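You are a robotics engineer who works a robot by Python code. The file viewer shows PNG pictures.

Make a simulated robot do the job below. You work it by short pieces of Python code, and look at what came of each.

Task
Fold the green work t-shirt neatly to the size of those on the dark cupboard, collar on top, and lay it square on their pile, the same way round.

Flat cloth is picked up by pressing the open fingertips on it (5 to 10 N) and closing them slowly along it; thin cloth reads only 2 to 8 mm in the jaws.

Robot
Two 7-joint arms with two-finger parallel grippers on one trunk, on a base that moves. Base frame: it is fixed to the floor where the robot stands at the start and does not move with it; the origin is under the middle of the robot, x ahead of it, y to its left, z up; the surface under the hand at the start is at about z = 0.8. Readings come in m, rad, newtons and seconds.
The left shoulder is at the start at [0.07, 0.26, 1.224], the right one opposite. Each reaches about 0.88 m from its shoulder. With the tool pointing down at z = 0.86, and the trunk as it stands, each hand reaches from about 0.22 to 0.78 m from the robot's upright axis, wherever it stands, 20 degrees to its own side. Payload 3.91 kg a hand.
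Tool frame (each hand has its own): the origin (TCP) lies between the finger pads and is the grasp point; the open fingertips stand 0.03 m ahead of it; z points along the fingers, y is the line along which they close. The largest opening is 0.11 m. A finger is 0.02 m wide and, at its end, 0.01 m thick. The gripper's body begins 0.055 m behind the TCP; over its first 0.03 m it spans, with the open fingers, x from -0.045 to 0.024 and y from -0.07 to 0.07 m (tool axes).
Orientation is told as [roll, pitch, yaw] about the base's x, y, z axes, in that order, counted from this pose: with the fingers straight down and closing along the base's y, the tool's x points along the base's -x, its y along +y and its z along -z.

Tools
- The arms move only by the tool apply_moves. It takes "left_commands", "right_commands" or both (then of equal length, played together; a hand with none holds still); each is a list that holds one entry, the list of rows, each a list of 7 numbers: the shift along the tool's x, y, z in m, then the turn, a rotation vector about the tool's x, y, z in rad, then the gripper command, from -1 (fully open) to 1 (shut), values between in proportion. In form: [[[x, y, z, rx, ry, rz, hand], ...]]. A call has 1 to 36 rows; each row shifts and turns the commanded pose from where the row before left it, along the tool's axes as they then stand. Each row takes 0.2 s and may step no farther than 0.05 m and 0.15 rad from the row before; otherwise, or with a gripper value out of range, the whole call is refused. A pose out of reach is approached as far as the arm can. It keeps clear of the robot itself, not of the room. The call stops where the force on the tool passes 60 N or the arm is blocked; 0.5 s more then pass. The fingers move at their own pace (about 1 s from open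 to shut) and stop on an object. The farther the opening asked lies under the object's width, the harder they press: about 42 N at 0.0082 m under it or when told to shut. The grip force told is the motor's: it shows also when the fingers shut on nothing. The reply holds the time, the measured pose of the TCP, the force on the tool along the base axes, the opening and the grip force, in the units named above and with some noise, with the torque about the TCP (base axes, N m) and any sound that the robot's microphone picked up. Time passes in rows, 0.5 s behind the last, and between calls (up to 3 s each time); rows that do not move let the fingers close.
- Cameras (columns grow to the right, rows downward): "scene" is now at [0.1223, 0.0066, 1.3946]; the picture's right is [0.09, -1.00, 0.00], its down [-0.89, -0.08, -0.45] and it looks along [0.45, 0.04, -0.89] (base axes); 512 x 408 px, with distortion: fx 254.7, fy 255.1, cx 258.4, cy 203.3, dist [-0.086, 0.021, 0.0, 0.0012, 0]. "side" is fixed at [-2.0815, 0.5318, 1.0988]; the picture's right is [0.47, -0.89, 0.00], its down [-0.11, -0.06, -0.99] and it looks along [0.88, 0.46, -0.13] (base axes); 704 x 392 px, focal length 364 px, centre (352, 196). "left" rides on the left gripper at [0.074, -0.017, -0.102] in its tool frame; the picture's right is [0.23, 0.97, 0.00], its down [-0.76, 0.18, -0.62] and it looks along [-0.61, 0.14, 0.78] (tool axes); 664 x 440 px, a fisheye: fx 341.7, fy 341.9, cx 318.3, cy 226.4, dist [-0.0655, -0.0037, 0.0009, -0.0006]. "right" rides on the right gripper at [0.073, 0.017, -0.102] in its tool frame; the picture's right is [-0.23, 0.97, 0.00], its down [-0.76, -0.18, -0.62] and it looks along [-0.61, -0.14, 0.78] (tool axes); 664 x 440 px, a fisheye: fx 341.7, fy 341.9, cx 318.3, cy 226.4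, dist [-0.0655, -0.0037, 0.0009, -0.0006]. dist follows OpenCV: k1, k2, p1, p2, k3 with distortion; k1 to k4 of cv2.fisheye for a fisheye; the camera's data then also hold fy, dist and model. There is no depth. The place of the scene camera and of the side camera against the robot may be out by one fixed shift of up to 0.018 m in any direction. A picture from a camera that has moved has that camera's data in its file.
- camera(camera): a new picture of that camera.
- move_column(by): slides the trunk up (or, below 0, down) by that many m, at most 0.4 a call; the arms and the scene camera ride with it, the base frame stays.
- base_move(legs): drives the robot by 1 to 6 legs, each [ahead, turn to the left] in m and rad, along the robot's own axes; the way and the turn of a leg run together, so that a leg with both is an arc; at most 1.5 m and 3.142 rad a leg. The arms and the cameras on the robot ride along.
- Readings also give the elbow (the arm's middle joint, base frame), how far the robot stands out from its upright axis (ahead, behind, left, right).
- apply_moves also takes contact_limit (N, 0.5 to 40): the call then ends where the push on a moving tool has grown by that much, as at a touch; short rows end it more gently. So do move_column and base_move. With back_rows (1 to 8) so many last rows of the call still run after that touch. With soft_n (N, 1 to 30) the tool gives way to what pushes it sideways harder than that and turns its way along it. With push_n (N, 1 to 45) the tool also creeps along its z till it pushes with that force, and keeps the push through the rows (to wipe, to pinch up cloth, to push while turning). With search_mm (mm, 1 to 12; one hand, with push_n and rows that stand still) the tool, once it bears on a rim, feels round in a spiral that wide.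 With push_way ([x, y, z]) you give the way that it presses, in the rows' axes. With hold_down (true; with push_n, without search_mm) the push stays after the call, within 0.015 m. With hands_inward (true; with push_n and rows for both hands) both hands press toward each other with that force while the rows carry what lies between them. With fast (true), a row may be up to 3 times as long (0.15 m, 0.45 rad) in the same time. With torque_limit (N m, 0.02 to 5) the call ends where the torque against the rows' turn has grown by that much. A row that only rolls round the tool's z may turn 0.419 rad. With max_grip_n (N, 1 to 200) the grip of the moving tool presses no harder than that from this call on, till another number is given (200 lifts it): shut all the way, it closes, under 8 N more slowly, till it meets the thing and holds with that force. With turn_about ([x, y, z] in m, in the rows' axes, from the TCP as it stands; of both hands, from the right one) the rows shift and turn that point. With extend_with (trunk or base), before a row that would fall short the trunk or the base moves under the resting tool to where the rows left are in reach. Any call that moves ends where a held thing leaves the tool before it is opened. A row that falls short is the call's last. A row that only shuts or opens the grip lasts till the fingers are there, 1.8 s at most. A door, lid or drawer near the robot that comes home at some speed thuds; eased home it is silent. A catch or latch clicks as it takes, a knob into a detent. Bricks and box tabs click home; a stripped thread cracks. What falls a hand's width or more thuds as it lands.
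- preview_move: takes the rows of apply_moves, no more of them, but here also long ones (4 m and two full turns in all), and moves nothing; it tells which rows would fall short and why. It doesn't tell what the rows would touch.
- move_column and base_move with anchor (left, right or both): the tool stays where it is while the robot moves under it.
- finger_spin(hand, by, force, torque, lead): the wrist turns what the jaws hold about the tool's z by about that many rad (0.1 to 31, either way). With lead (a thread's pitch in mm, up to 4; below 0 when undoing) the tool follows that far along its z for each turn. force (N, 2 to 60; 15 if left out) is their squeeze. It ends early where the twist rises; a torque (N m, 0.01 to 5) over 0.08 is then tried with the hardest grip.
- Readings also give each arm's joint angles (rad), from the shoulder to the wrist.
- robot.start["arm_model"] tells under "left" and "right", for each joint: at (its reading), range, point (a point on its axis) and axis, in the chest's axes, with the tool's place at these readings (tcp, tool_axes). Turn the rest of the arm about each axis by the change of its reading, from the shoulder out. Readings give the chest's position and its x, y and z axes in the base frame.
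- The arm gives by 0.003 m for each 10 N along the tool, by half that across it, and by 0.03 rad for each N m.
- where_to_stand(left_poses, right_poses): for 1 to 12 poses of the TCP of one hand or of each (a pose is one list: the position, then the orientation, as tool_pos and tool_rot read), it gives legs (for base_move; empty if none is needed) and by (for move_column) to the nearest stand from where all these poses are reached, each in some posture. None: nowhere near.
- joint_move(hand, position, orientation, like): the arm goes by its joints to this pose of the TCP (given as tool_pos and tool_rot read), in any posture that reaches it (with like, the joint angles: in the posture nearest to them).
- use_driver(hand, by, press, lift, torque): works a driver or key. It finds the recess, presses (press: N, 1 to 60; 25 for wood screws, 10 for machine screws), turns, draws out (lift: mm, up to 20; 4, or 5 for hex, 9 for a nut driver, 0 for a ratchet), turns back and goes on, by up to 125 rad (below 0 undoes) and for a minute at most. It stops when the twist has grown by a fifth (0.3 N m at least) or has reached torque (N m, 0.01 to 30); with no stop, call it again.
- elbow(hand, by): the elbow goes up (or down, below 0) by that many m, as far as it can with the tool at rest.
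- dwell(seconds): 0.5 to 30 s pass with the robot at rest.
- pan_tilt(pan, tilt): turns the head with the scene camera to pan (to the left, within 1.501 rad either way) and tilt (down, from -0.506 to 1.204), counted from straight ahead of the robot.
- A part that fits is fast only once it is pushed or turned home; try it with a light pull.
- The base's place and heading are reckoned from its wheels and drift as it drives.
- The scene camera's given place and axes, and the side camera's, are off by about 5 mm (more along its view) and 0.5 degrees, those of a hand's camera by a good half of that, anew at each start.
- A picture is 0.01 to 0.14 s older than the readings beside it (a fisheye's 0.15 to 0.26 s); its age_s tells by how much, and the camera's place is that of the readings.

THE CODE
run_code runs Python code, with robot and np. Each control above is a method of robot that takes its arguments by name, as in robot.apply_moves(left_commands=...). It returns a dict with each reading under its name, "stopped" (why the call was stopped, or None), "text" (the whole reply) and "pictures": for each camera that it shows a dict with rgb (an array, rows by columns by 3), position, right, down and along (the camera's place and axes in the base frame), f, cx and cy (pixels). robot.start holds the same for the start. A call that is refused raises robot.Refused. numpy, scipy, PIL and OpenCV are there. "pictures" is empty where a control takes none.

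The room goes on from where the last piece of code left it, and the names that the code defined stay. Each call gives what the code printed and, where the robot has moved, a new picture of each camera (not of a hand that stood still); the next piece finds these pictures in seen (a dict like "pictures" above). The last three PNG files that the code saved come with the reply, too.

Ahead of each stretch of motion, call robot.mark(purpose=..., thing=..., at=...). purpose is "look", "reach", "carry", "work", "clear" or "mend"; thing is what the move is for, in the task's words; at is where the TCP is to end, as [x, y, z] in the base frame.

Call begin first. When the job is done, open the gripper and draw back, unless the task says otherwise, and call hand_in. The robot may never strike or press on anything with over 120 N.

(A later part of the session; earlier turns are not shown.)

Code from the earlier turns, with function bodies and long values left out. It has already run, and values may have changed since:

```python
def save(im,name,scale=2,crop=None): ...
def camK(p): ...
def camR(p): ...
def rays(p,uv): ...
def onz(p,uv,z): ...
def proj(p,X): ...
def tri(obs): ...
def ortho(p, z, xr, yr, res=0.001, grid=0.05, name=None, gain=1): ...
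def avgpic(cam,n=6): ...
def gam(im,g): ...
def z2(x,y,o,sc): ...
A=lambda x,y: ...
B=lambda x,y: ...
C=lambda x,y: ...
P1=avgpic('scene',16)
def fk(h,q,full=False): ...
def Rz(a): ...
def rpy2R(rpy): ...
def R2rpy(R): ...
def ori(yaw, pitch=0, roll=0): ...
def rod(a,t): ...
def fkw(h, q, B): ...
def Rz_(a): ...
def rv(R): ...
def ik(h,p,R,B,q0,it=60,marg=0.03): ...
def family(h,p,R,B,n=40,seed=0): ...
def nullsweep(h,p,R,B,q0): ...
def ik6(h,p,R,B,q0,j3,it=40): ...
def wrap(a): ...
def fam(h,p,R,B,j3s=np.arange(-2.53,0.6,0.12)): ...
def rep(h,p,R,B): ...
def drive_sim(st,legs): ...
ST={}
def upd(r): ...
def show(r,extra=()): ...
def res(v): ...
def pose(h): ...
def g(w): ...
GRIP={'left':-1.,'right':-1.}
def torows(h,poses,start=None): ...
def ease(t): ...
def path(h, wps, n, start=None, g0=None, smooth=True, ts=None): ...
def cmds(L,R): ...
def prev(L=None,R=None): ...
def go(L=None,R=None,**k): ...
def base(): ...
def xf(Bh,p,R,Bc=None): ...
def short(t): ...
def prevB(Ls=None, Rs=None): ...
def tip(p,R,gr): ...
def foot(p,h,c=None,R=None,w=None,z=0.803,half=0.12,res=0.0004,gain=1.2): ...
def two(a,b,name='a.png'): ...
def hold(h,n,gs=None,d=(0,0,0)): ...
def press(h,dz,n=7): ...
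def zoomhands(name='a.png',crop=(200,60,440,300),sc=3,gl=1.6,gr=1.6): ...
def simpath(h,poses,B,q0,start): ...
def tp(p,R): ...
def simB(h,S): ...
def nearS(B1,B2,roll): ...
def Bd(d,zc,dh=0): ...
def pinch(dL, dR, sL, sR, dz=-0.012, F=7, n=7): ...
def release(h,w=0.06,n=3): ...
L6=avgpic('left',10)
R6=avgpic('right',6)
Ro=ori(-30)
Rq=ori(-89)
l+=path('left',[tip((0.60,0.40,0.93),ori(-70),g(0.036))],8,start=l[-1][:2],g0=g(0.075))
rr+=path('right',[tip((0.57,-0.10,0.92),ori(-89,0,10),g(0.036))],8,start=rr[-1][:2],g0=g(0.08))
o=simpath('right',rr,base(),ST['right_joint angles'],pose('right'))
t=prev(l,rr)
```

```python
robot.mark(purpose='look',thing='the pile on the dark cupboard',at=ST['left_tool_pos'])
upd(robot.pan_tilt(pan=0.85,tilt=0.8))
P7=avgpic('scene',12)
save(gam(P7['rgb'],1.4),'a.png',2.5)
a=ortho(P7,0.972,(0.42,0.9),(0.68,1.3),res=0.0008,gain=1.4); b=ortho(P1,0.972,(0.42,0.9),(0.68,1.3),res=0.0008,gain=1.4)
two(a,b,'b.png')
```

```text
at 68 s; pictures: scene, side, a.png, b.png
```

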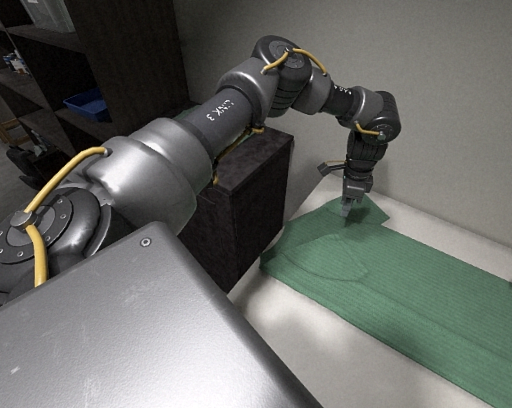

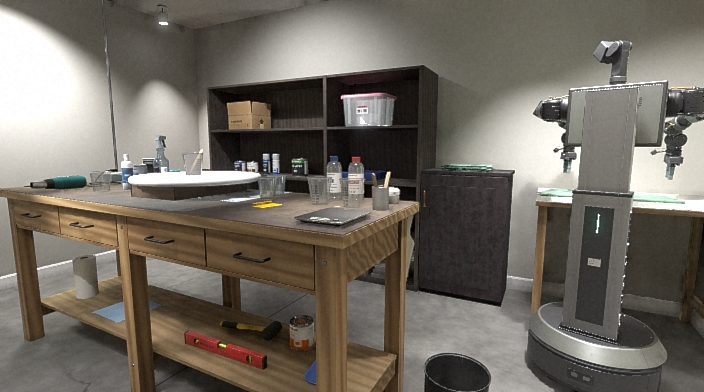

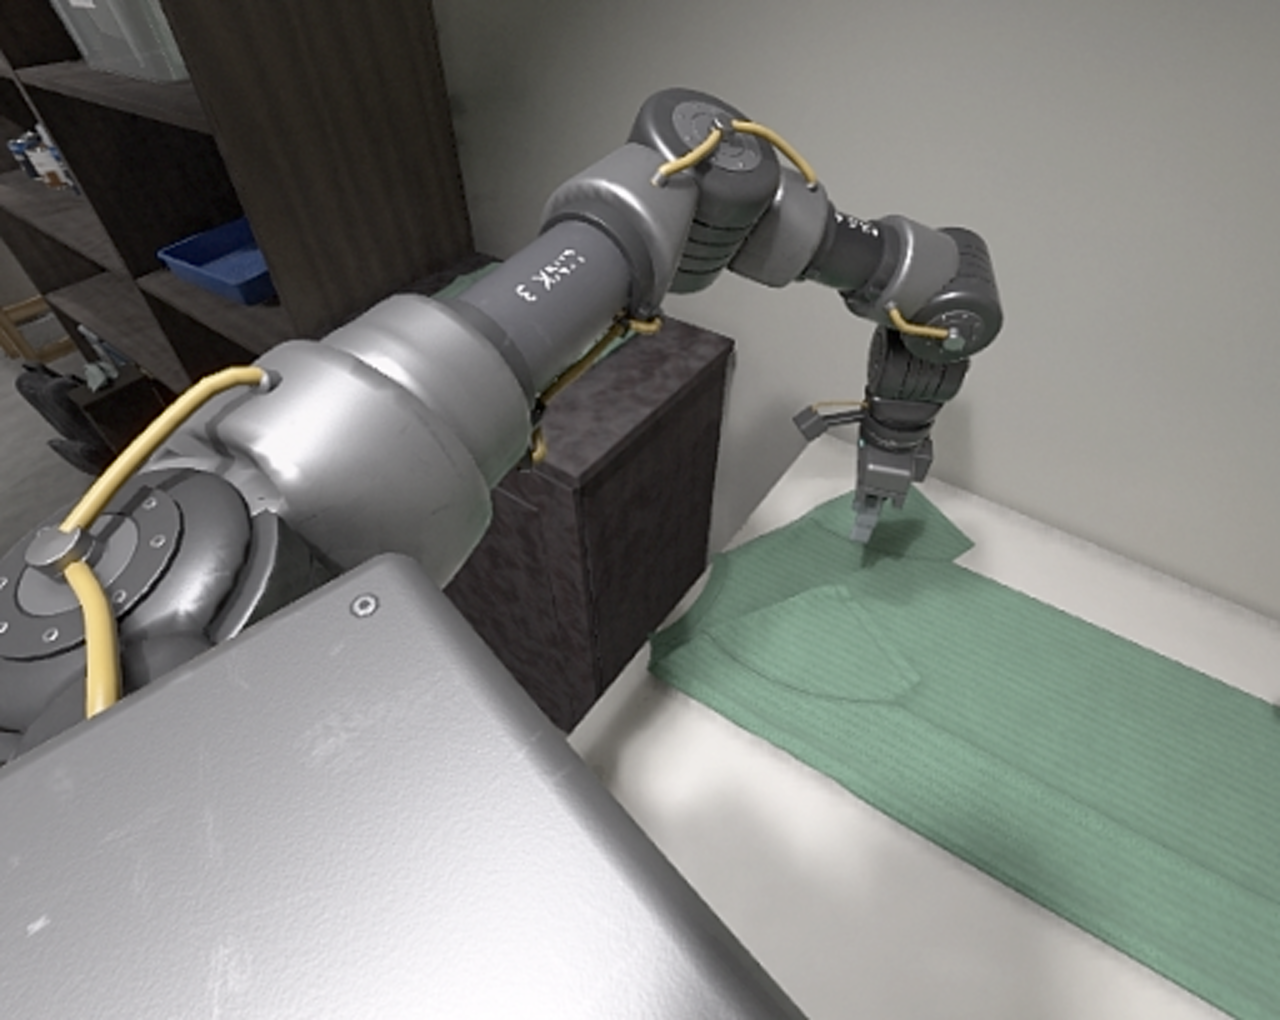

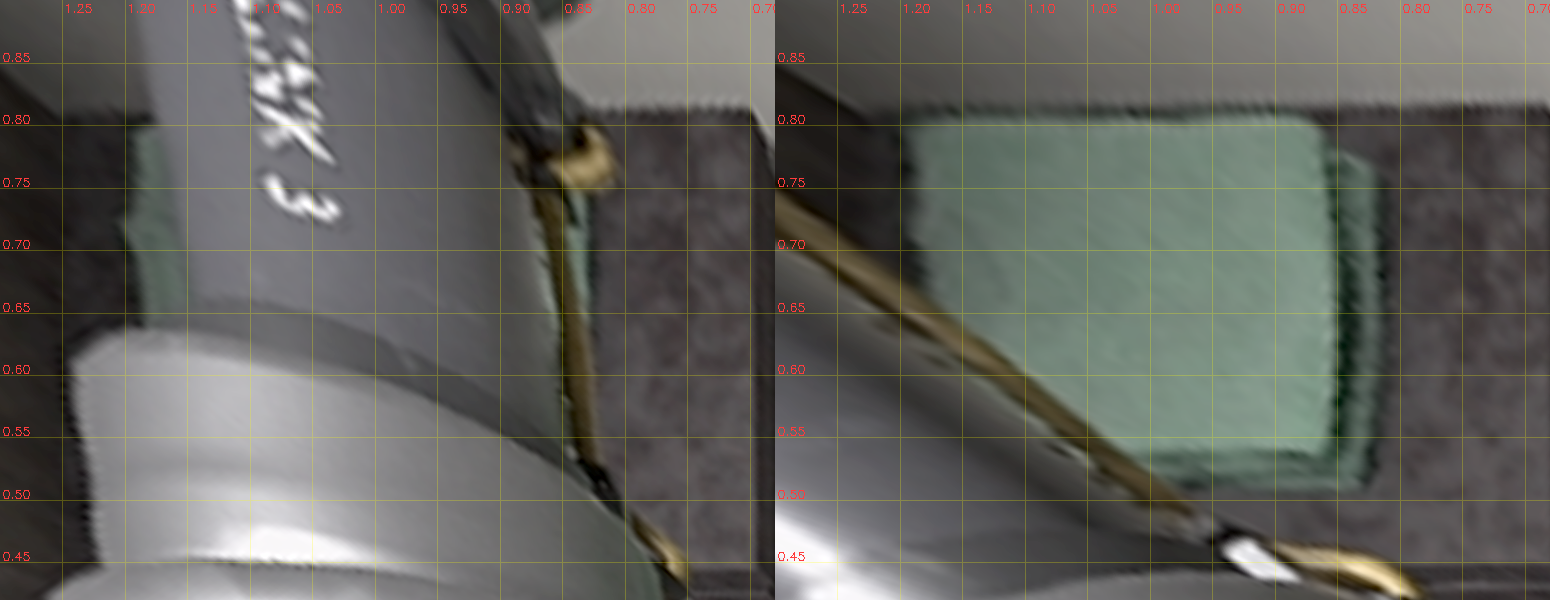

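```python
legs=[[0.078,-0.2],[0.078,0.21]]
b=base(); tr=drive_sim(ST['robot x, y, heading'],legs); print(tr[-1],'leg',min(np.hypot(x-0.165,y-0.505) for x,y,h in tr))
e=tr[-1]
for zc in(1.277,1.22,1.18):
  for back in(0.0,0.10,0.14):
    B1=(e[0],e[1],e[2],zc); B2=(e[0]-back*np.cos(e[2]),e[1]-back*np.sin(e[2]),e[2],zc); O=ori(-89)
    Rs=[(B1,(0.726,-0.10,0.90),O),(B1,(0.726,-0.10,0.832),O),(B1,(0.708,-0.10,0.832),O),(B1,(0.64,-0.10,0.90),O),(B2,(0.64,-0.10,0.90),O),(B2,tp((0.585,-0.10,0.825),ori(-89,0,15)),ori(-89,0,15)),(B2,(0.50,-0.10,0.84),O)]
    Ls=[(B1,(0.815,0.40,0.90),O),(B1,(0.82,0.398,0.832),O),(B1,(0.80,0.398,0.832),O),(B1,(0.628,0.40,1.0),O),(B2,(0.628,0.40,1.0),O),(B2,tp((0.47,0.39,0.83),ori(-89,0,15)),ori(-89,0,15)),(B2,(0.39,0.35,0.845),ori(-89))]
    o,el=simB('right',Rs); print(zc,back,'elbow y',np.round(el[:,1],3),prevB(Ls,Rs)[:300])
```

```text
[ 0.0773  0.2223 -0.213 ] leg 0.2959539348521602
1.277 0.0 elbow y [-0.056 -0.055 -0.074 -0.186 -0.186 -0.263 -0.263] left hand would fall short: row 2 (row 2: joint 3 at its end; short by 0.012 m and 0.0 rad; another posture of the arm reaches the last pose) // right hand would fall short: row 1, 2, 3 (row 1: joint 3 at its end; short by 0.005 m and 0.017 rad; another posture of the arm reaches the last pose)
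1.277 0.1 elbow y [-0.056 -0.055 -0.074 -0.186 -0.03  -0.032 -0.024] left hand would fall short: row 2 (row 2: joint 3 at its end; short by 0.012 m and 0.0 rad; another posture of the arm reaches the last pose) // right hand would fall short: row 1, 2, 3, 5 (row 1: joint 3 at its end; short by 0.005 m and 0.017 rad; another posture of the arm reaches the last pose)
1.277 0.14 elbow y [-0.056 -0.055 -0.074 -0.186 -0.073 -0.157 -0.167] left hand would fall short: row 2 (row 2: joint 3 at its end; short by 0.012 m and 0.0 rad; another posture of the arm reaches the last pose) // right hand would fall short: row 1, 2, 3, 5, 6 (row 1: joint 3 at its end; short by 0.005 m and 0.017 rad; another posture of the arm reaches the last pose
1.22 0.0 elbow y [-0.062 -0.076 -0.092 -0.192 -0.192 -0.268 -0.269] right hand would fall short: row 2 (row 2: joint 3 at its end; short by 0.034 m and 0.0 rad; another posture of the arm reaches the last pose)
1.22 0.1 elbow y [-0.062 -0.076 -0.092 -0.192 -0.049 -0.029 -0.02 ] right hand would fall short: row 2, 5 (row 2: joint 3 at its end; short by 0.034 m and 0.0 rad; another posture of the arm reaches the last pose)
1.22 0.14 elbow y [-0.062 -0.076 -0.092 -0.192 -0.041 -0.155 -0.161] right hand would fall short: row 2, 5, 6 (row 2: joint 3 at its end; short by 0.034 m and 0.0 rad; another posture of the arm reaches the last pose)
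1.18 0.0 elbow y [-0.067 -0.066 -0.095 -0.206 -0.206 -0.288 -0.289] left hand would fall short: row 6, 7 (row 6: joint 3, 4 at its end; short by 0.04 m and 0.052 rad; the last pose is in reach with the trunk moved by 0.05 m)
1.18 0.1 elbow y [-0.067 -0.066 -0.095 -0.206 -0.045 -0.027 -0.016] right hand would fall short: row 5 (row 5: joint 3 at its end; short by 0.008 m and 0.0 rad; another posture of the arm reaches the last pose)
1.18 0.14 elbow y [-0.067 -0.066 -0.095 -0.206 -0.045 -0.162 -0.168] right hand would fall short: row 5, 6 (row 5: joint 3 at its end; short by 0.048 m and 0.0 rad; another posture of the arm reaches the last pose)
at 68 s; pictures: scene, side
```

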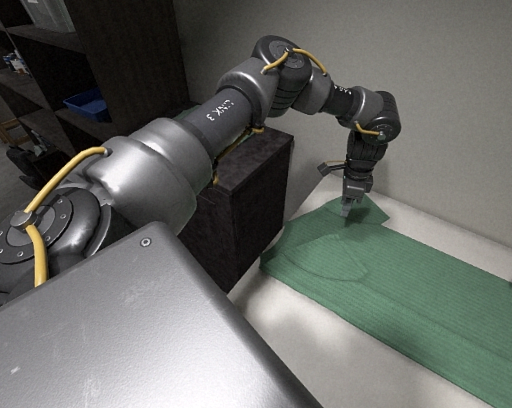

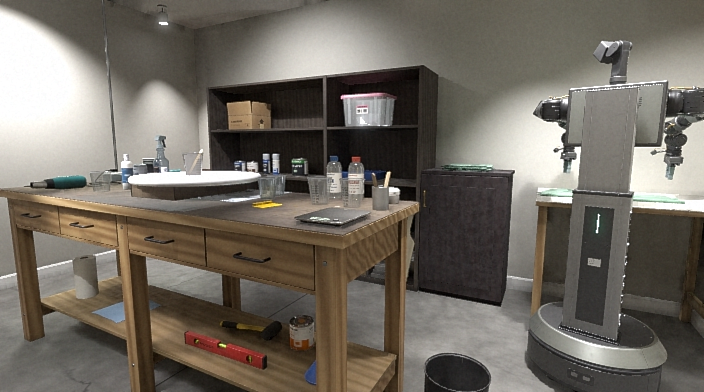

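```python
legs=[[0.09,-0.23],[0.09,0.28]]
tr=drive_sim(ST['robot x, y, heading'],legs); print(tr[-1],'leg',min(np.hypot(x-0.165,y-0.505) for x,y,h in tr))
e=tr[-1]
for zc in(1.23,1.20):
  for back in(0.06,0.09):
    B1=(e[0],e[1],e[2],zc); B2=(e[0]-back*np.cos(e[2]),e[1]-back*np.sin(e[2]),e[2],zc); O=ori(-89)
    Rs=[(B1,(0.726,-0.10,0.90),O),(B1,(0.726,-0.10,0.832),O),(B1,(0.708,-0.10,0.832),O),(B1,(0.64,-0.10,0.90),O),(B2,(0.64,-0.10,0.90),O),(B2,tp((0.585,-0.10,0.825),ori(-89,0,15)),ori(-89,0,15)),(B2,(0.50,-0.10,0.84),O)]
    Ls=[(B1,(0.815,0.40,0.90),O),(B1,(0.82,0.398,0.832),O),(B1,(0.80,0.398,0.832),O),(B1,(0.628,0.40,1.0),O),(B2,(0.628,0.40,1.0),O),(B2,tp((0.47,0.39,0.83),ori(-89,0,15)),ori(-89,0,15)),(B2,(0.39,0.35,0.845),ori(-89))]
    o,el=simB('right',Rs); print(zc,back,'elbow y',np.round(el[:,1],3),prevB(Ls,Rs)[:300])
# right elbow while driving
Bc=base(); rel=Rz_(-Bc[2])@(np.array(ST['right_elbow'])-[Bc[0],Bc[1],0])
print('drive: elbow y',min(y+rel[0]*np.sin(h)+rel[1]*np.cos(h) for x,y,h in tr))
for hh in('right','left'):
    rel=Rz_(-Bc[2])@(pose(hh)[0]-[Bc[0],Bc[1],0]); print(hh,'hand',min(y+rel[0]*np.sin(h)+rel[1]*np.cos(h) for x,y,h in tr),max(x+rel[0]*np.cos(h)-rel[1]*np.sin(h) for x,y,h in tr))
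```

```text
[ 0.0996  0.214  -0.173 ] leg 0.29826574717133164
1.23 0.06 elbow y [-0.137 -0.114 -0.147 -0.232 -0.171 -0.266 -0.268] every row is in reach
1.23 0.09 elbow y [-0.137 -0.114 -0.147 -0.232 -0.123 -0.249 -0.252] every row is in reach
1.2 0.06 elbow y [-0.141 -0.127 -0.156 -0.234 -0.174 -0.269 -0.272] every row is in reach
1.2 0.09 elbow y [-0.141 -0.127 -0.156 -0.234 -0.128 -0.252 -0.256] every row is in reach
drive: elbow y -0.2394033252574474
right hand -0.26193412715659364 0.7525879840650805
left hand 0.21647861932956658 0.7623798980761212
at 68 s; pictures: scene, side
```

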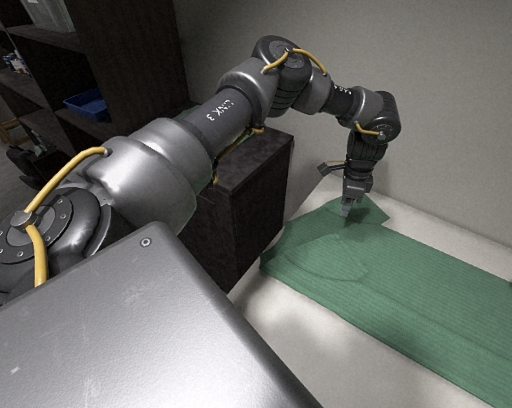

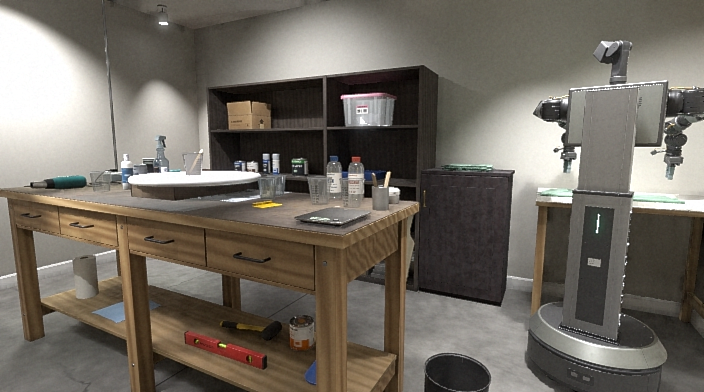

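```python
robot.mark(purpose='reach',thing='the green t-shirt (far sleeve and hem corner)',at=[0.82,0.398,0.83])
upd(robot.pan_tilt(pan=0.1,tilt=0.95))
r=upd(robot.base_move(legs=[[0.09,-0.17],[0.088,0.22]])); print(r['stopped'],ST['robot x, y, heading'])
if not r['stopped']:
    r=show(robot.move_column(by=-0.05))
    P8=avgpic('scene',4)
    ortho(P8,0.815,(0.2,0.95),(-0.25,0.65),res=0.0008,name='a.png',gain=1.4)
    two(foot(avgpic('left',4),'left',c=(0.82,0.398),R=ori(-89),w=0.042),foot(avgpic('right',4),'right',c=(0.726,-0.10),R=ori(-89)),'b.png')
```

```text
stopped in leg 1: the robot was blocked (the scanner: something stands in the base's way); the commanded pose is now the measured one [-0.0067, 0.2513, -0.352]
at 73 s; pictures: scene, right, left, side
```

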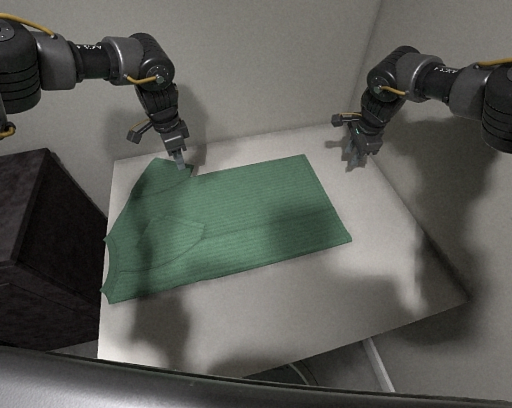

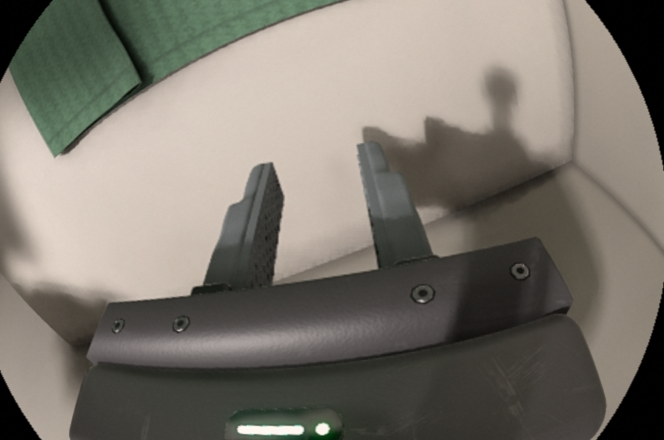

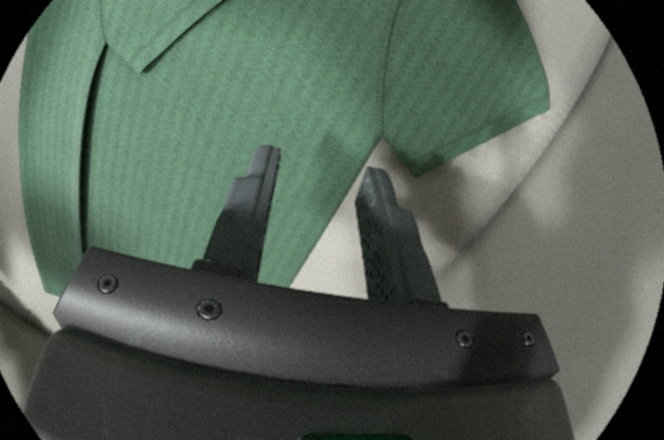

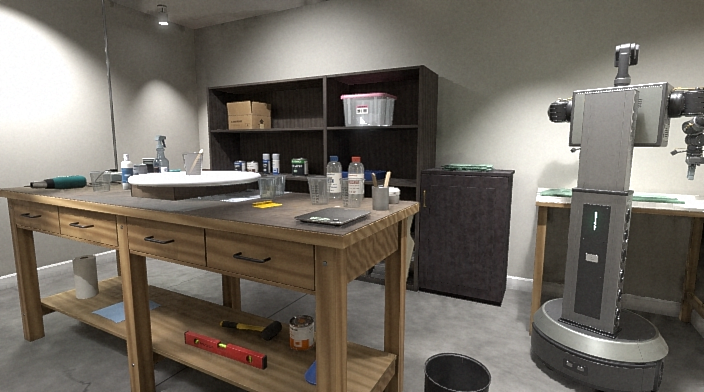

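```python
legs=[[-0.045,0.16]]
e=drive_sim(ST['robot x, y, heading'],legs)[-1]; print(e)
for zc,z2_ in((1.277,1.277),(1.277,1.23),(1.25,1.25)):
    B1=(e[0],e[1],e[2],zc); B2=(e[0],e[1],e[2],z2_); O=ori(-89); O2=ori(-89,0,-12)
    Rs=[(B1,(0.395,0.05,0.90),O),(B1,(0.395,0.05,0.835),O),(B1,tp((0.255,0.05,0.805),O),O),(B1,(0.30,0.03,0.92),O),(B2,(0.586,-0.10,0.89),O),(B2,(0.586,-0.10,0.832),O),(B2,(0.50,-0.10,0.90),O),(B2,tp((0.445,-0.10,0.825),ori(-89,0,10)),ori(-89,0,10)),(B2,(0.39,-0.10,0.84),O)]
    Ls=[(B1,(0.385,0.40,0.90),O),(B1,(0.385,0.40,0.835),O),(B1,tp((0.245,0.40,0.805),O),O),(B1,(0.30,0.40,0.92),O),(B2,(0.69,0.40,0.89),O),(B2,(0.69,0.40,0.832),O),(B2,(0.49,0.40,1.01),O),(B2,tp((0.325,0.39,0.83),ori(-89,0,10)),ori(-89,0,10)),(B2,(0.27,0.35,0.845),O)]
    o,el=simB('right',Rs); print(zc,z2_,'elbow y',np.round(el[:,1],3),prevB(Ls,Rs)[:400])
```

```text
[-0.05    0.2634 -0.192 ]
1.277 1.277 elbow y [-0.153 -0.142 -0.165 -0.189 -0.05  -0.053 -0.183 -0.245 -0.243] left hand would fall short: row 6 (row 6: joint 3 at its end; short by 0.049 m and 0.0 rad; another posture of the arm reaches the last pose) // right hand would fall short: row 6 (row 6: joint 3 at its end; short by 0.02 m and 0.0 rad; another posture of the arm reaches the last pose)
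1.277 1.23 elbow y [-0.153 -0.142 -0.165 -0.189 -0.071 -0.048 -0.202 -0.266 -0.266] every row is in reach
1.25 1.25 elbow y [-0.156 -0.147 -0.165 -0.191 -0.062 -0.047 -0.197 -0.261 -0.26 ] left hand would fall short: row 6 (row 6: joint 3 at its end; short by 0.027 m and 0.0 rad; another posture of the arm reaches the last pose)
at 73 s; pictures: scene, side
```

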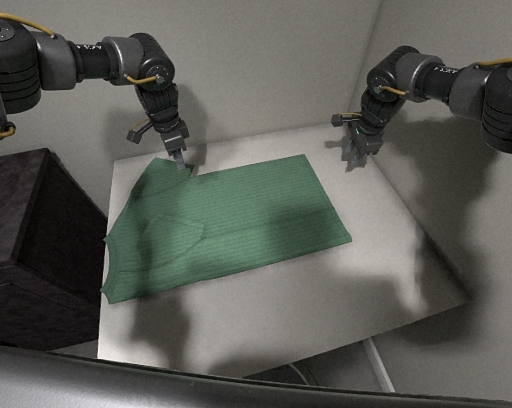

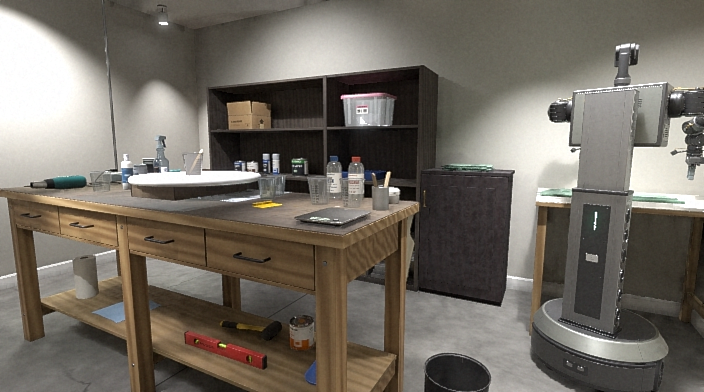

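```python
robot.mark(purpose='reach',thing='the green t-shirt (near fold, to slide it closer)',at=[0.385,0.40,0.835])
r=upd(robot.base_move(legs=legs)); print(r['stopped'],ST['robot x, y, heading'])
O=ori(-89)
l=path('left',[((0.41,0.405,0.90),ori(-85),g(0.01)),((0.386,0.41,0.856),O,g(0.004))],12)
rr=path('right',[((0.42,0.01,0.90),O,g(0.01)),((0.395,0.03,0.856),O,g(0.004))],12)
o=simpath('right',rr,base(),ST['right_joint angles'],pose('right')); print('elbow y',min(x[2][3][1] for x in o))
t=prev(l,rr)
if 'every row' in t and not r['stopped']:
    r=go(l,rr)
    two(foot(avgpic('left',4),'left',z=0.806),foot(avgpic('right',4),'right',z=0.806),'b.png')
```

```text
None [-0.0496, 0.2601, -0.187]
elbow y -0.18328782660528806
left_commands 12 max step 0.028 0.039
right_commands 12 max step 0.027 0.023
PREVIEW: every row is in reach
left_commands 12 max step 0.028 0.039
right_commands 12 max step 0.027 0.023
time_s: 78.0
left_tool_pos: [0.3854, 0.4105, 0.856]
left_tool_rot: [0.004, 0.0, -1.553]
left_wrist_force: [0.5, 0.1, 0.1]
left_gripper_width: 0.0056
left_finger_force: 0.2
left_joint angles: [1.503, 0.536, -2.128, 2.058, -1.059, -0.321, 1.658]
left_elbow: [0.429, 0.61, 1.237]
right_tool_pos: [0.3944, 0.0308, 0.8568]
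right_tool_rot: [0.004, -0.003, -1.552]
right_wrist_force: [0.5, -0.5, 0.4]
right_gripper_width: 0.0041
right_finger_force: 0.1
right_joint angles: [1.466, 0.314, -1.991, 1.703, -1.134, -0.162, -1.97]
right_elbow: [0.313, -0.162, 1.226]
left joints allow a turn about the tool's z of: [4.712, -1.396]
right joints allow a turn about the tool's z of: [5.061, -1.222]
robot x, y, heading: [-0.0495, 0.2601, -0.187]
stands out: [0.54, 0.28, 0.51, 0.42]
chest position: [-0.0501, 0.2622, 1.2769]
stops so far: 2
at 78 s; pictures: scene, right, left, side, b.png
```

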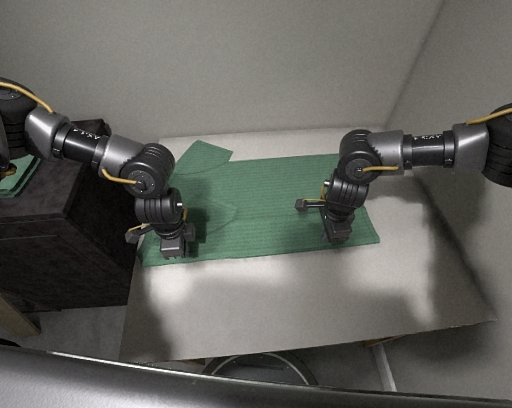

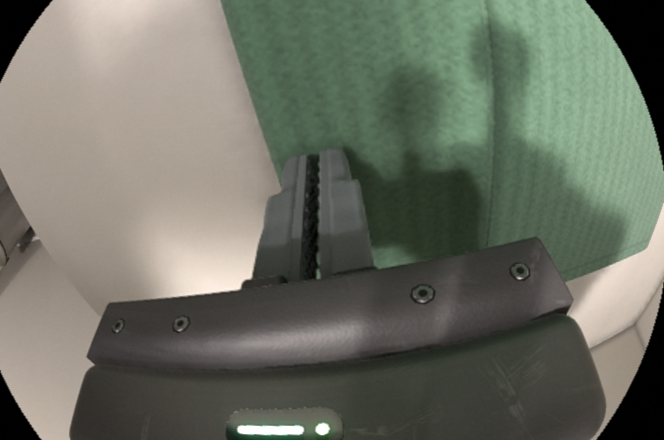

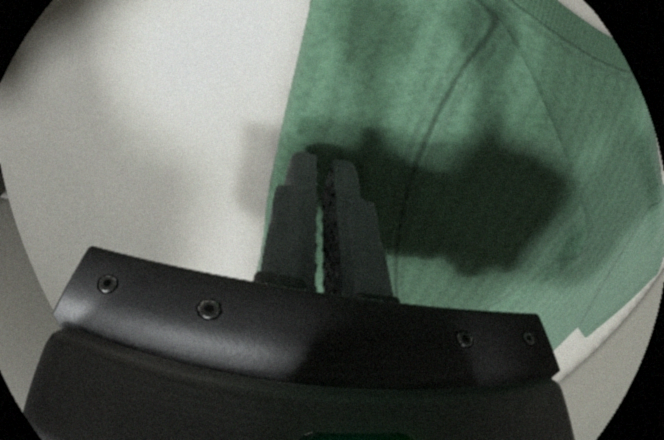

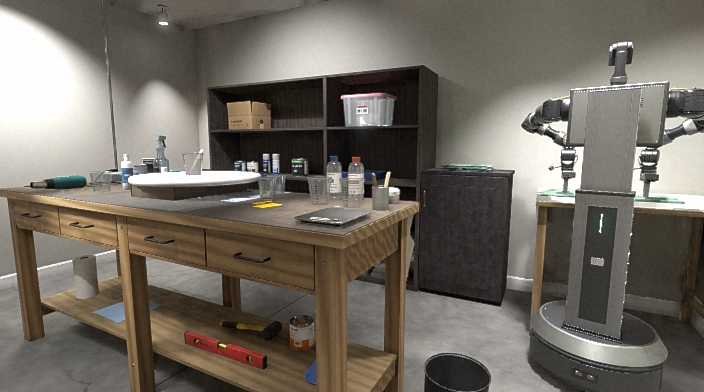

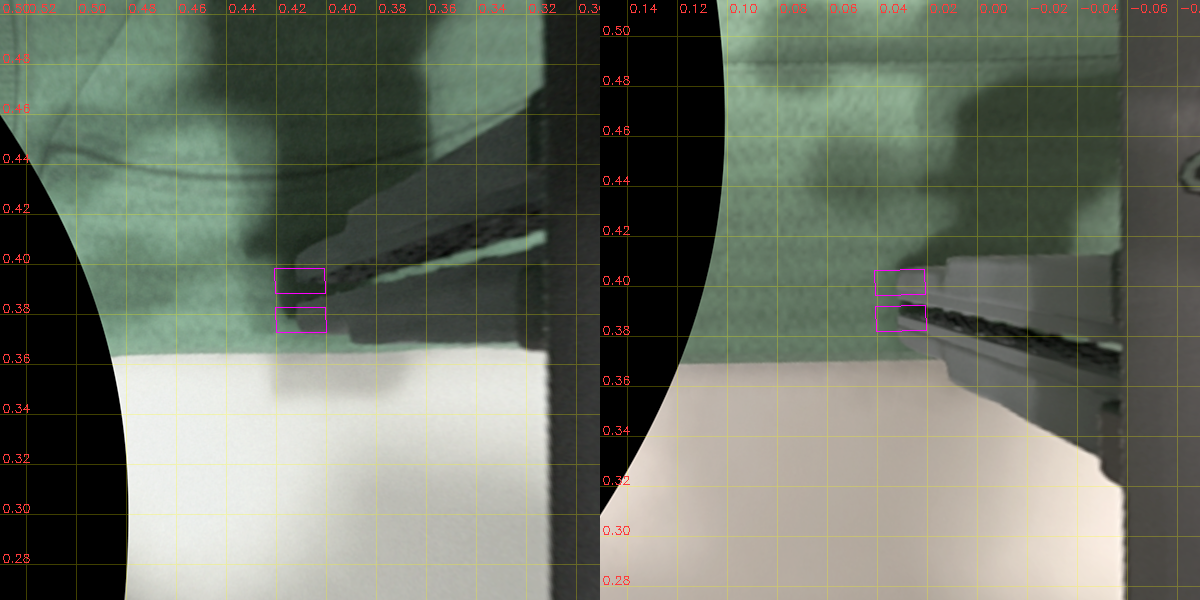

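```python
robot.mark(purpose='work',thing='the green t-shirt (slide it within reach)',at=[0.245,0.41,0.835])
def slide(h,dz,d,n0,n):
    p,R=pose(h); a=[(p+[0,0,dz*min(1,(i+1)/2)],R,GRIP[h]) for i in range(n0)]
    return a+[(p+[0,0,dz]+np.r_[d,0]*ease((i+1)/n),R,GRIP[h]) for i in range(n)]
r=go(slide('left',-0.015,(-0.03,0),6,5),slide('right',-0.016,(-0.03,0),6,5),push_n=5)
two(foot(avgpic('left',4),'left',z=0.806),foot(avgpic('right',4),'right',z=0.806),'b.png')
ortho(avgpic('scene',4),0.815,(0.15,0.9),(-0.25,0.65),res=0.0008,name='a.png',gain=1.4)
```

```text
left_commands 11 max step 0.008 0.0
right_commands 11 max step 0.008 0.0
time_s: 80.7
left_tool_pos: [0.3556, 0.4103, 0.8345]
left_tool_rot: [0.005, -0.002, -1.553]
left_wrist_force: [1.9, -0.1, 5.9]
left_gripper_width: 0.0037
left_finger_force: 0.0
left_joint angles: [1.429, 0.52, -2.14, 2.098, -1.054, -0.421, 1.705]
left_elbow: [0.427, 0.605, 1.213]
right_tool_pos: [0.3652, 0.0314, 0.8351]
right_tool_rot: [0.007, -0.002, -1.552]
right_wrist_force: [2.4, 0.0, 5.2]
right_gripper_width: 0.0037
right_finger_force: 0.1
right_joint angles: [1.414, 0.335, -2.011, 1.773, -1.114, -0.248, -1.93]
right_elbow: [0.306, -0.169, 1.207]
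left joints allow a turn about the tool's z of: [4.712, -1.222]
right joints allow a turn about the tool's z of: [5.061, -1.222]
robot x, y, heading: [-0.0495, 0.2601, -0.187]
stands out: [0.52, 0.28, 0.5, 0.43]
chest position: [-0.0507, 0.2622, 1.277]
stops so far: 2
at 81 s; pictures: scene, right, left, side, b.png, a.png
```

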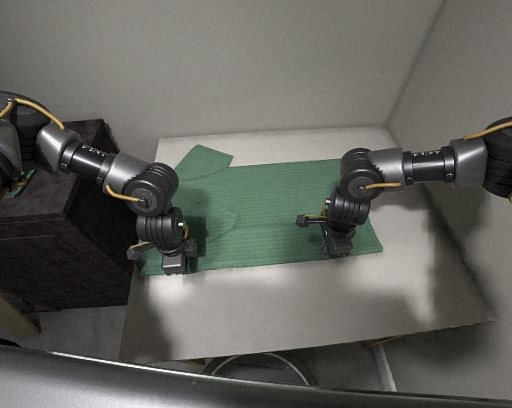

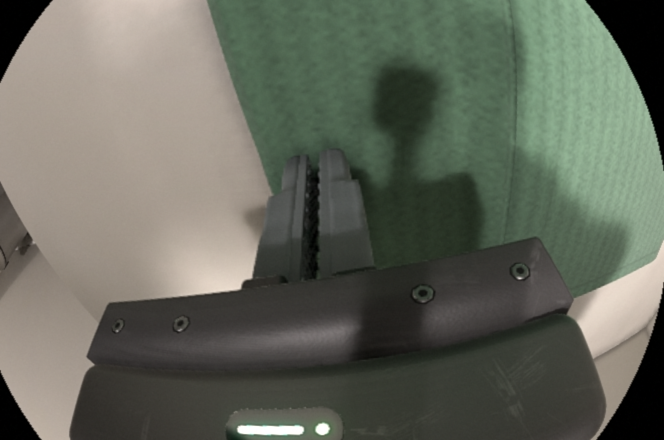

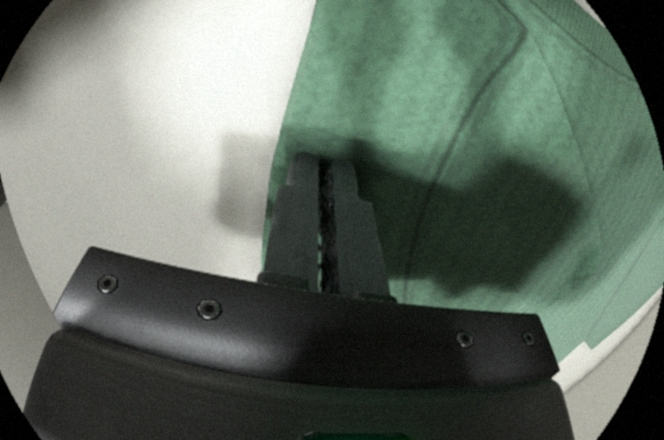

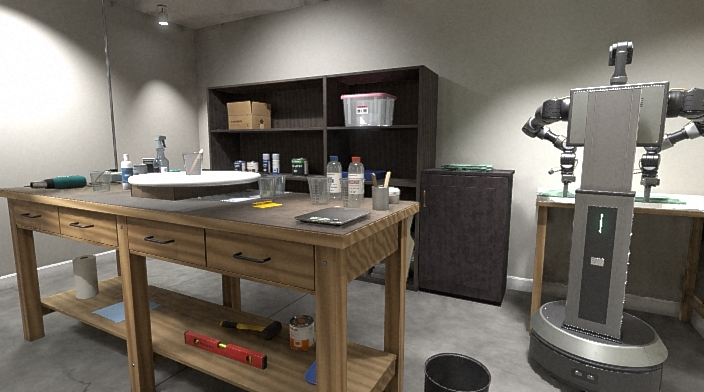

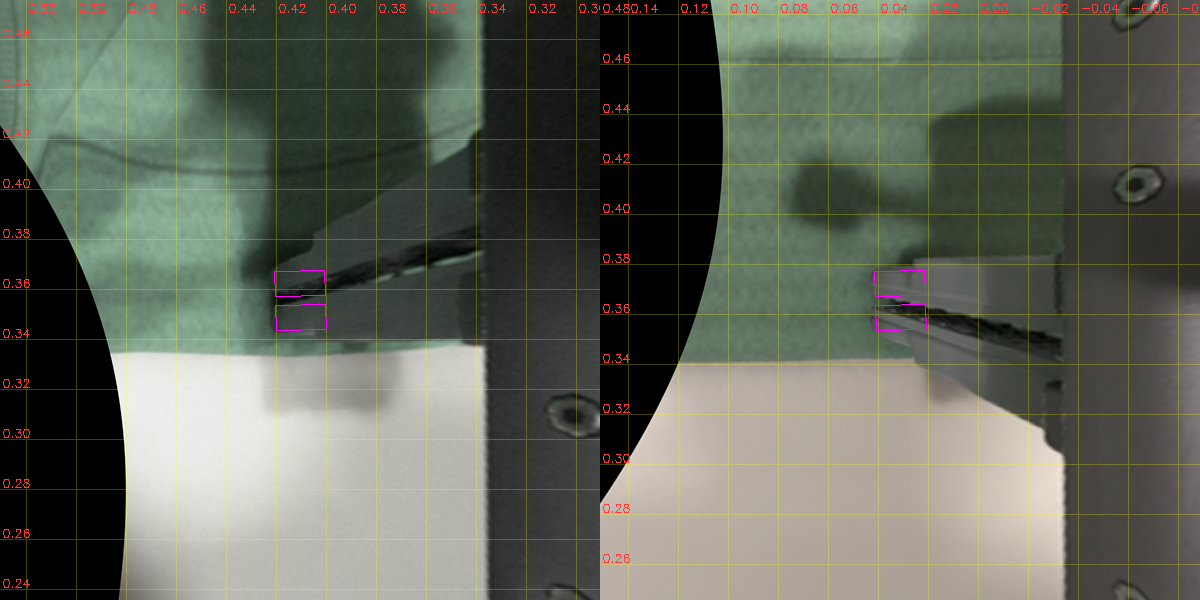

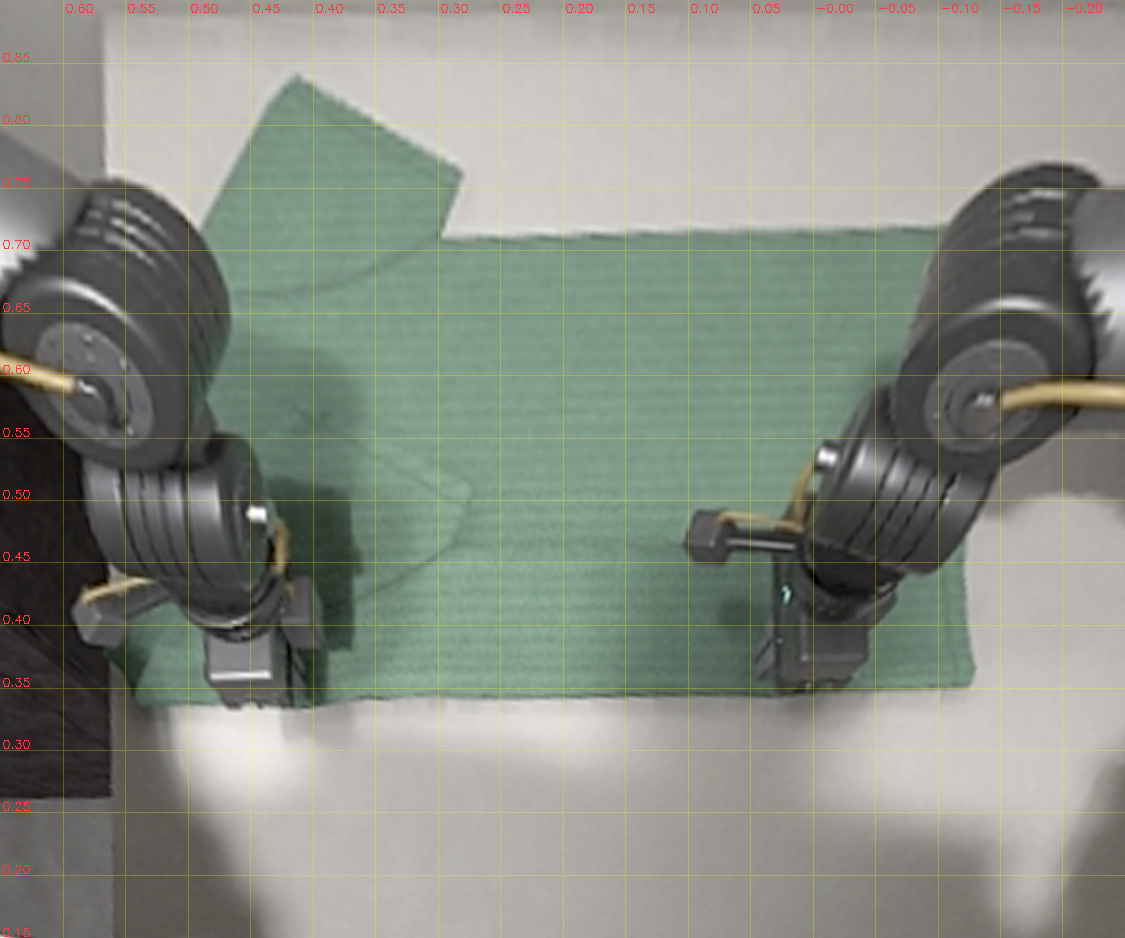

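```python
l=slide('left',0,(-0.112,0),0,13); rr=slide('right',0,(-0.119,0),0,13)
t=prev(l,rr)
if 'every row' in t:
    r=upd(robot.apply_moves(**cmds(l,rr),push_n=5)); print(r['stopped'],ST['left_tool_pos'],ST['right_tool_pos'],ST['right_elbow'])
    robot.mark(purpose='reach',thing='the green t-shirt (far sleeve and hem corner)',at=[0.69,0.40,0.83])
    pL,_=pose('left'); pR,_=pose('right')
    l=path('left',[(pL+[0.005,0,0.04],O,g(0.004)),((0.42,0.41,0.94),O,g(0.02)),((0.63,0.41,0.95),O,g(0.036))],13)
    rr=path('right',[(pR+[0.005,0,0.04],O,g(0.004)),((0.40,-0.02,0.935),O,g(0.02)),((0.55,-0.09,0.945),O,g(0.036))],13)
    o=simpath('right',rr,base(),ST['right_joint angles'],pose('right')); print('elbow y',min(x[2][3][1] for x in o))
    t=prev(l,rr)
    if 'every row' in t and not r['stopped']:
        r=go(l,rr)
        r=upd(robot.move_column(by=-0.055))
        ortho(avgpic('scene',4),0.815,(0.15,0.9),(-0.25,0.65),res=0.0008,name='a.png',gain=1.4)
        two(foot(avgpic('left',4),'left',c=(0.69,0.40)),foot(avgpic('right',4),'right',c=(0.575,-0.10)),'b.png')
```

```text
left_commands 13 max step 0.011 0.0
right_commands 13 max step 0.011 0.0
PREVIEW: every row is in reach
left_commands 13 max step 0.011 0.0
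right_commands 13 max step 0.011 0.0
None [0.2434, 0.411, 0.8348] [0.2465, 0.0308, 0.835] [0.292, -0.185, 1.184]
elbow y -0.21176535448931466
left_commands 13 max step 0.049 0.003
right_commands 13 max step 0.043 0.004
PREVIEW: every row is in reach
left_commands 13 max step 0.049 0.003
right_commands 13 max step 0.043 0.004
time_s: 87.1
left_tool_pos: [0.6302, 0.4097, 0.9473]
left_tool_rot: [-0.002, -0.004, -1.557]
left_wrist_force: [-0.1, -0.2, -0.2]
left_gripper_width: 0.0363
left_finger_force: 0.0
left_joint angles: [1.66, 0.346, -2.117, 1.091, -1.138, 0.309, 0.99]
left_elbow: [0.444, 0.539, 1.294]
right_tool_pos: [0.5491, -0.0902, 0.9415]
right_tool_rot: [-0.002, 0.0, -1.552]
right_wrist_force: [0.5, -0.4, 0.5]
right_gripper_width: 0.0355
right_finger_force: 0.0
right_joint angles: [1.618, 0.243, -2.082, 0.956, -1.176, 0.321, -2.581]
right_elbow: [0.326, -0.139, 1.28]
left joints allow a turn about the tool's z of: [4.189, -2.094]
right joints allow a turn about the tool's z of: [5.76, -0.698]
robot x, y, heading: [-0.0495, 0.2601, -0.187]
stands out: [0.71, 0.28, 0.45, 0.41]
chest position: [-0.0506, 0.2623, 1.278]
stops so far: 2
at 89 s; pictures: scene, right, left, side, a.png, b.png
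```

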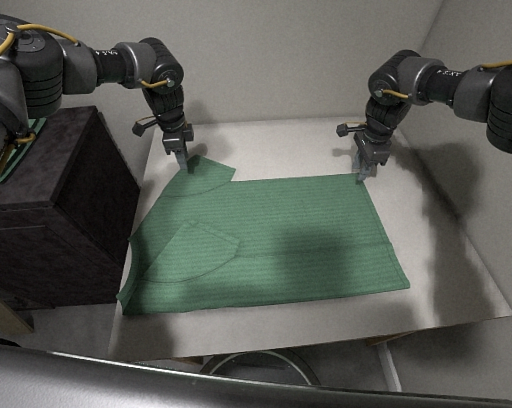

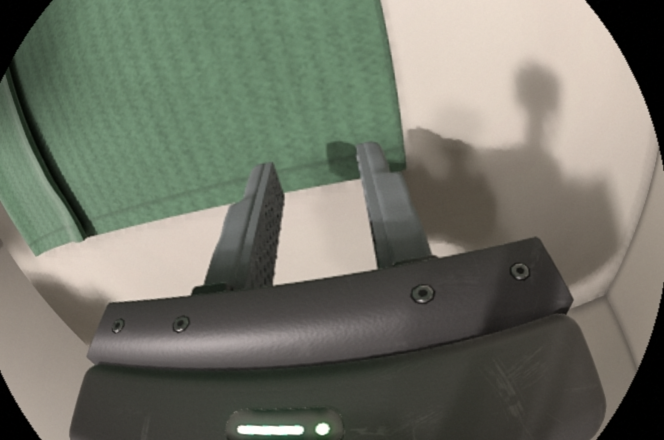

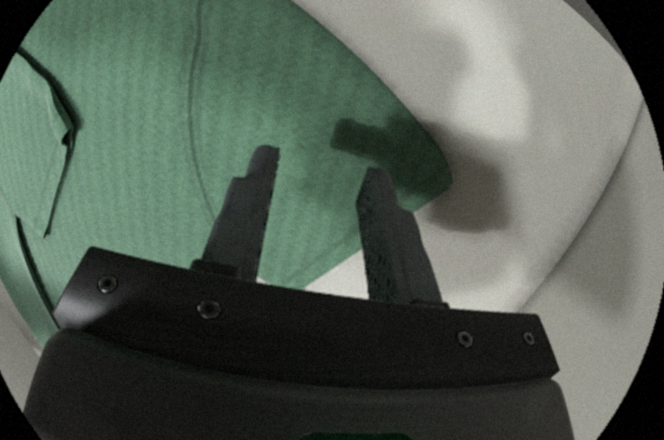

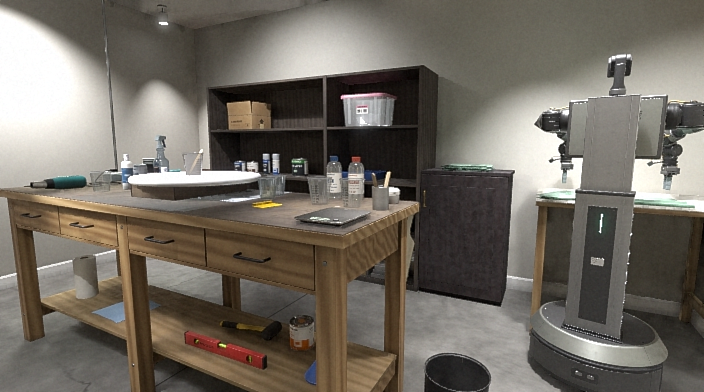

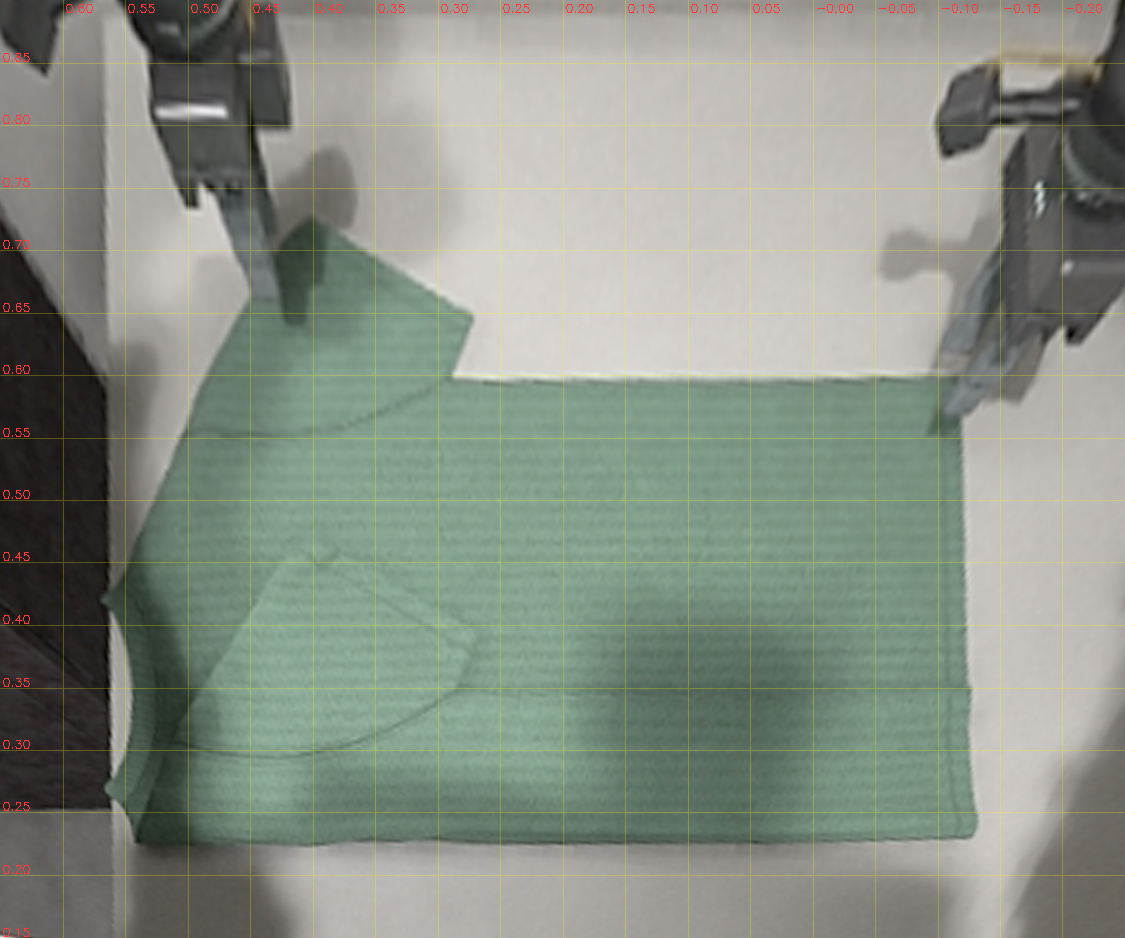

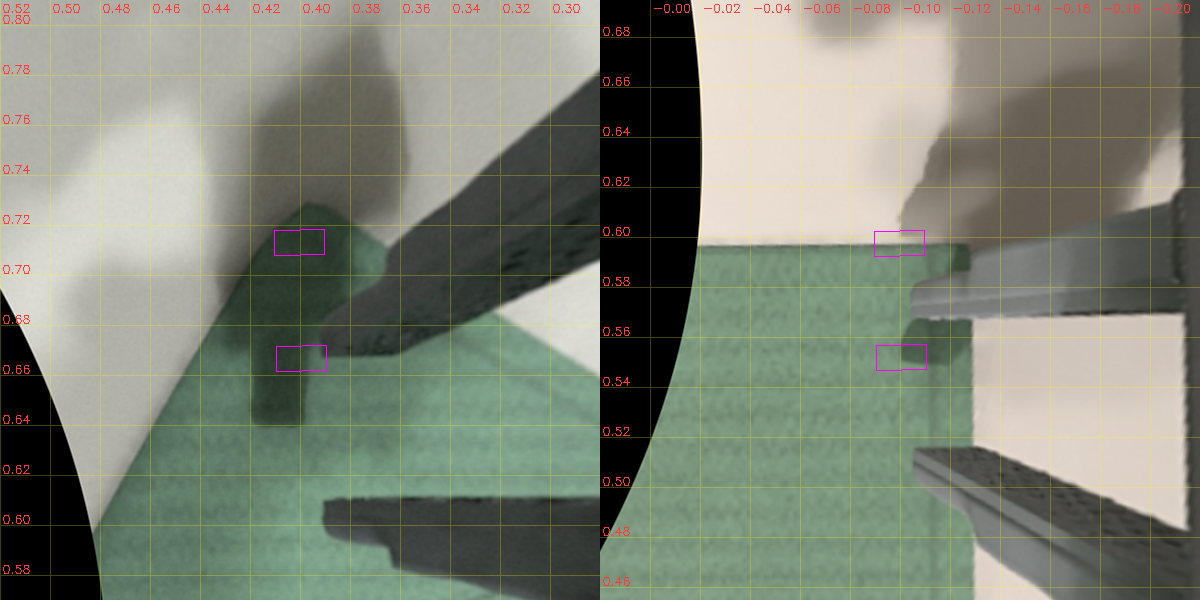

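```python
O=ori(-90)
l=path('left',[((0.68,0.398,0.872),O,g(0.036)),((0.694,0.396,0.848),O,g(0.036))],6)
rr=path('right',[((0.566,-0.103,0.868),O,g(0.036)),((0.571,-0.106,0.848),O,g(0.036))],6)
t=prev(l+[((0.694,0.396,0.83),O,0)],rr+[((0.571,-0.106,0.83),O,0)])
if 'every row' in t:
    r=upd(robot.apply_moves(**cmds(l,rr))); GRIP['left']=GRIP['right']=g(0.036); print(r['stopped'],ST['left_tool_pos'],ST['right_tool_pos'])
    two(foot(avgpic('left',2),'left'),foot(avgpic('right',2),'right'),'b.png')
    r=pinch((0.694-ST['left_tool_pos'][0],0),(0.571-ST['right_tool_pos'][0],0),(-0.016,0),(-0.016,0),dz=-0.011,n=6)
    zoomhands()
```

```text
left_commands 7 max step 0.018 0.004
right_commands 7 max step 0.018 0.006
PREVIEW: left hand would fall short: row 6, 7 (row 6: joint 3 at its end (1 is at the shoulder); short by 0.008 m and 0.0 rad; another posture of the arm reaches the last pose; with extend_with the robot looks for a place from which the rows are in reach)
at 89 s; pictures: scene, side
```

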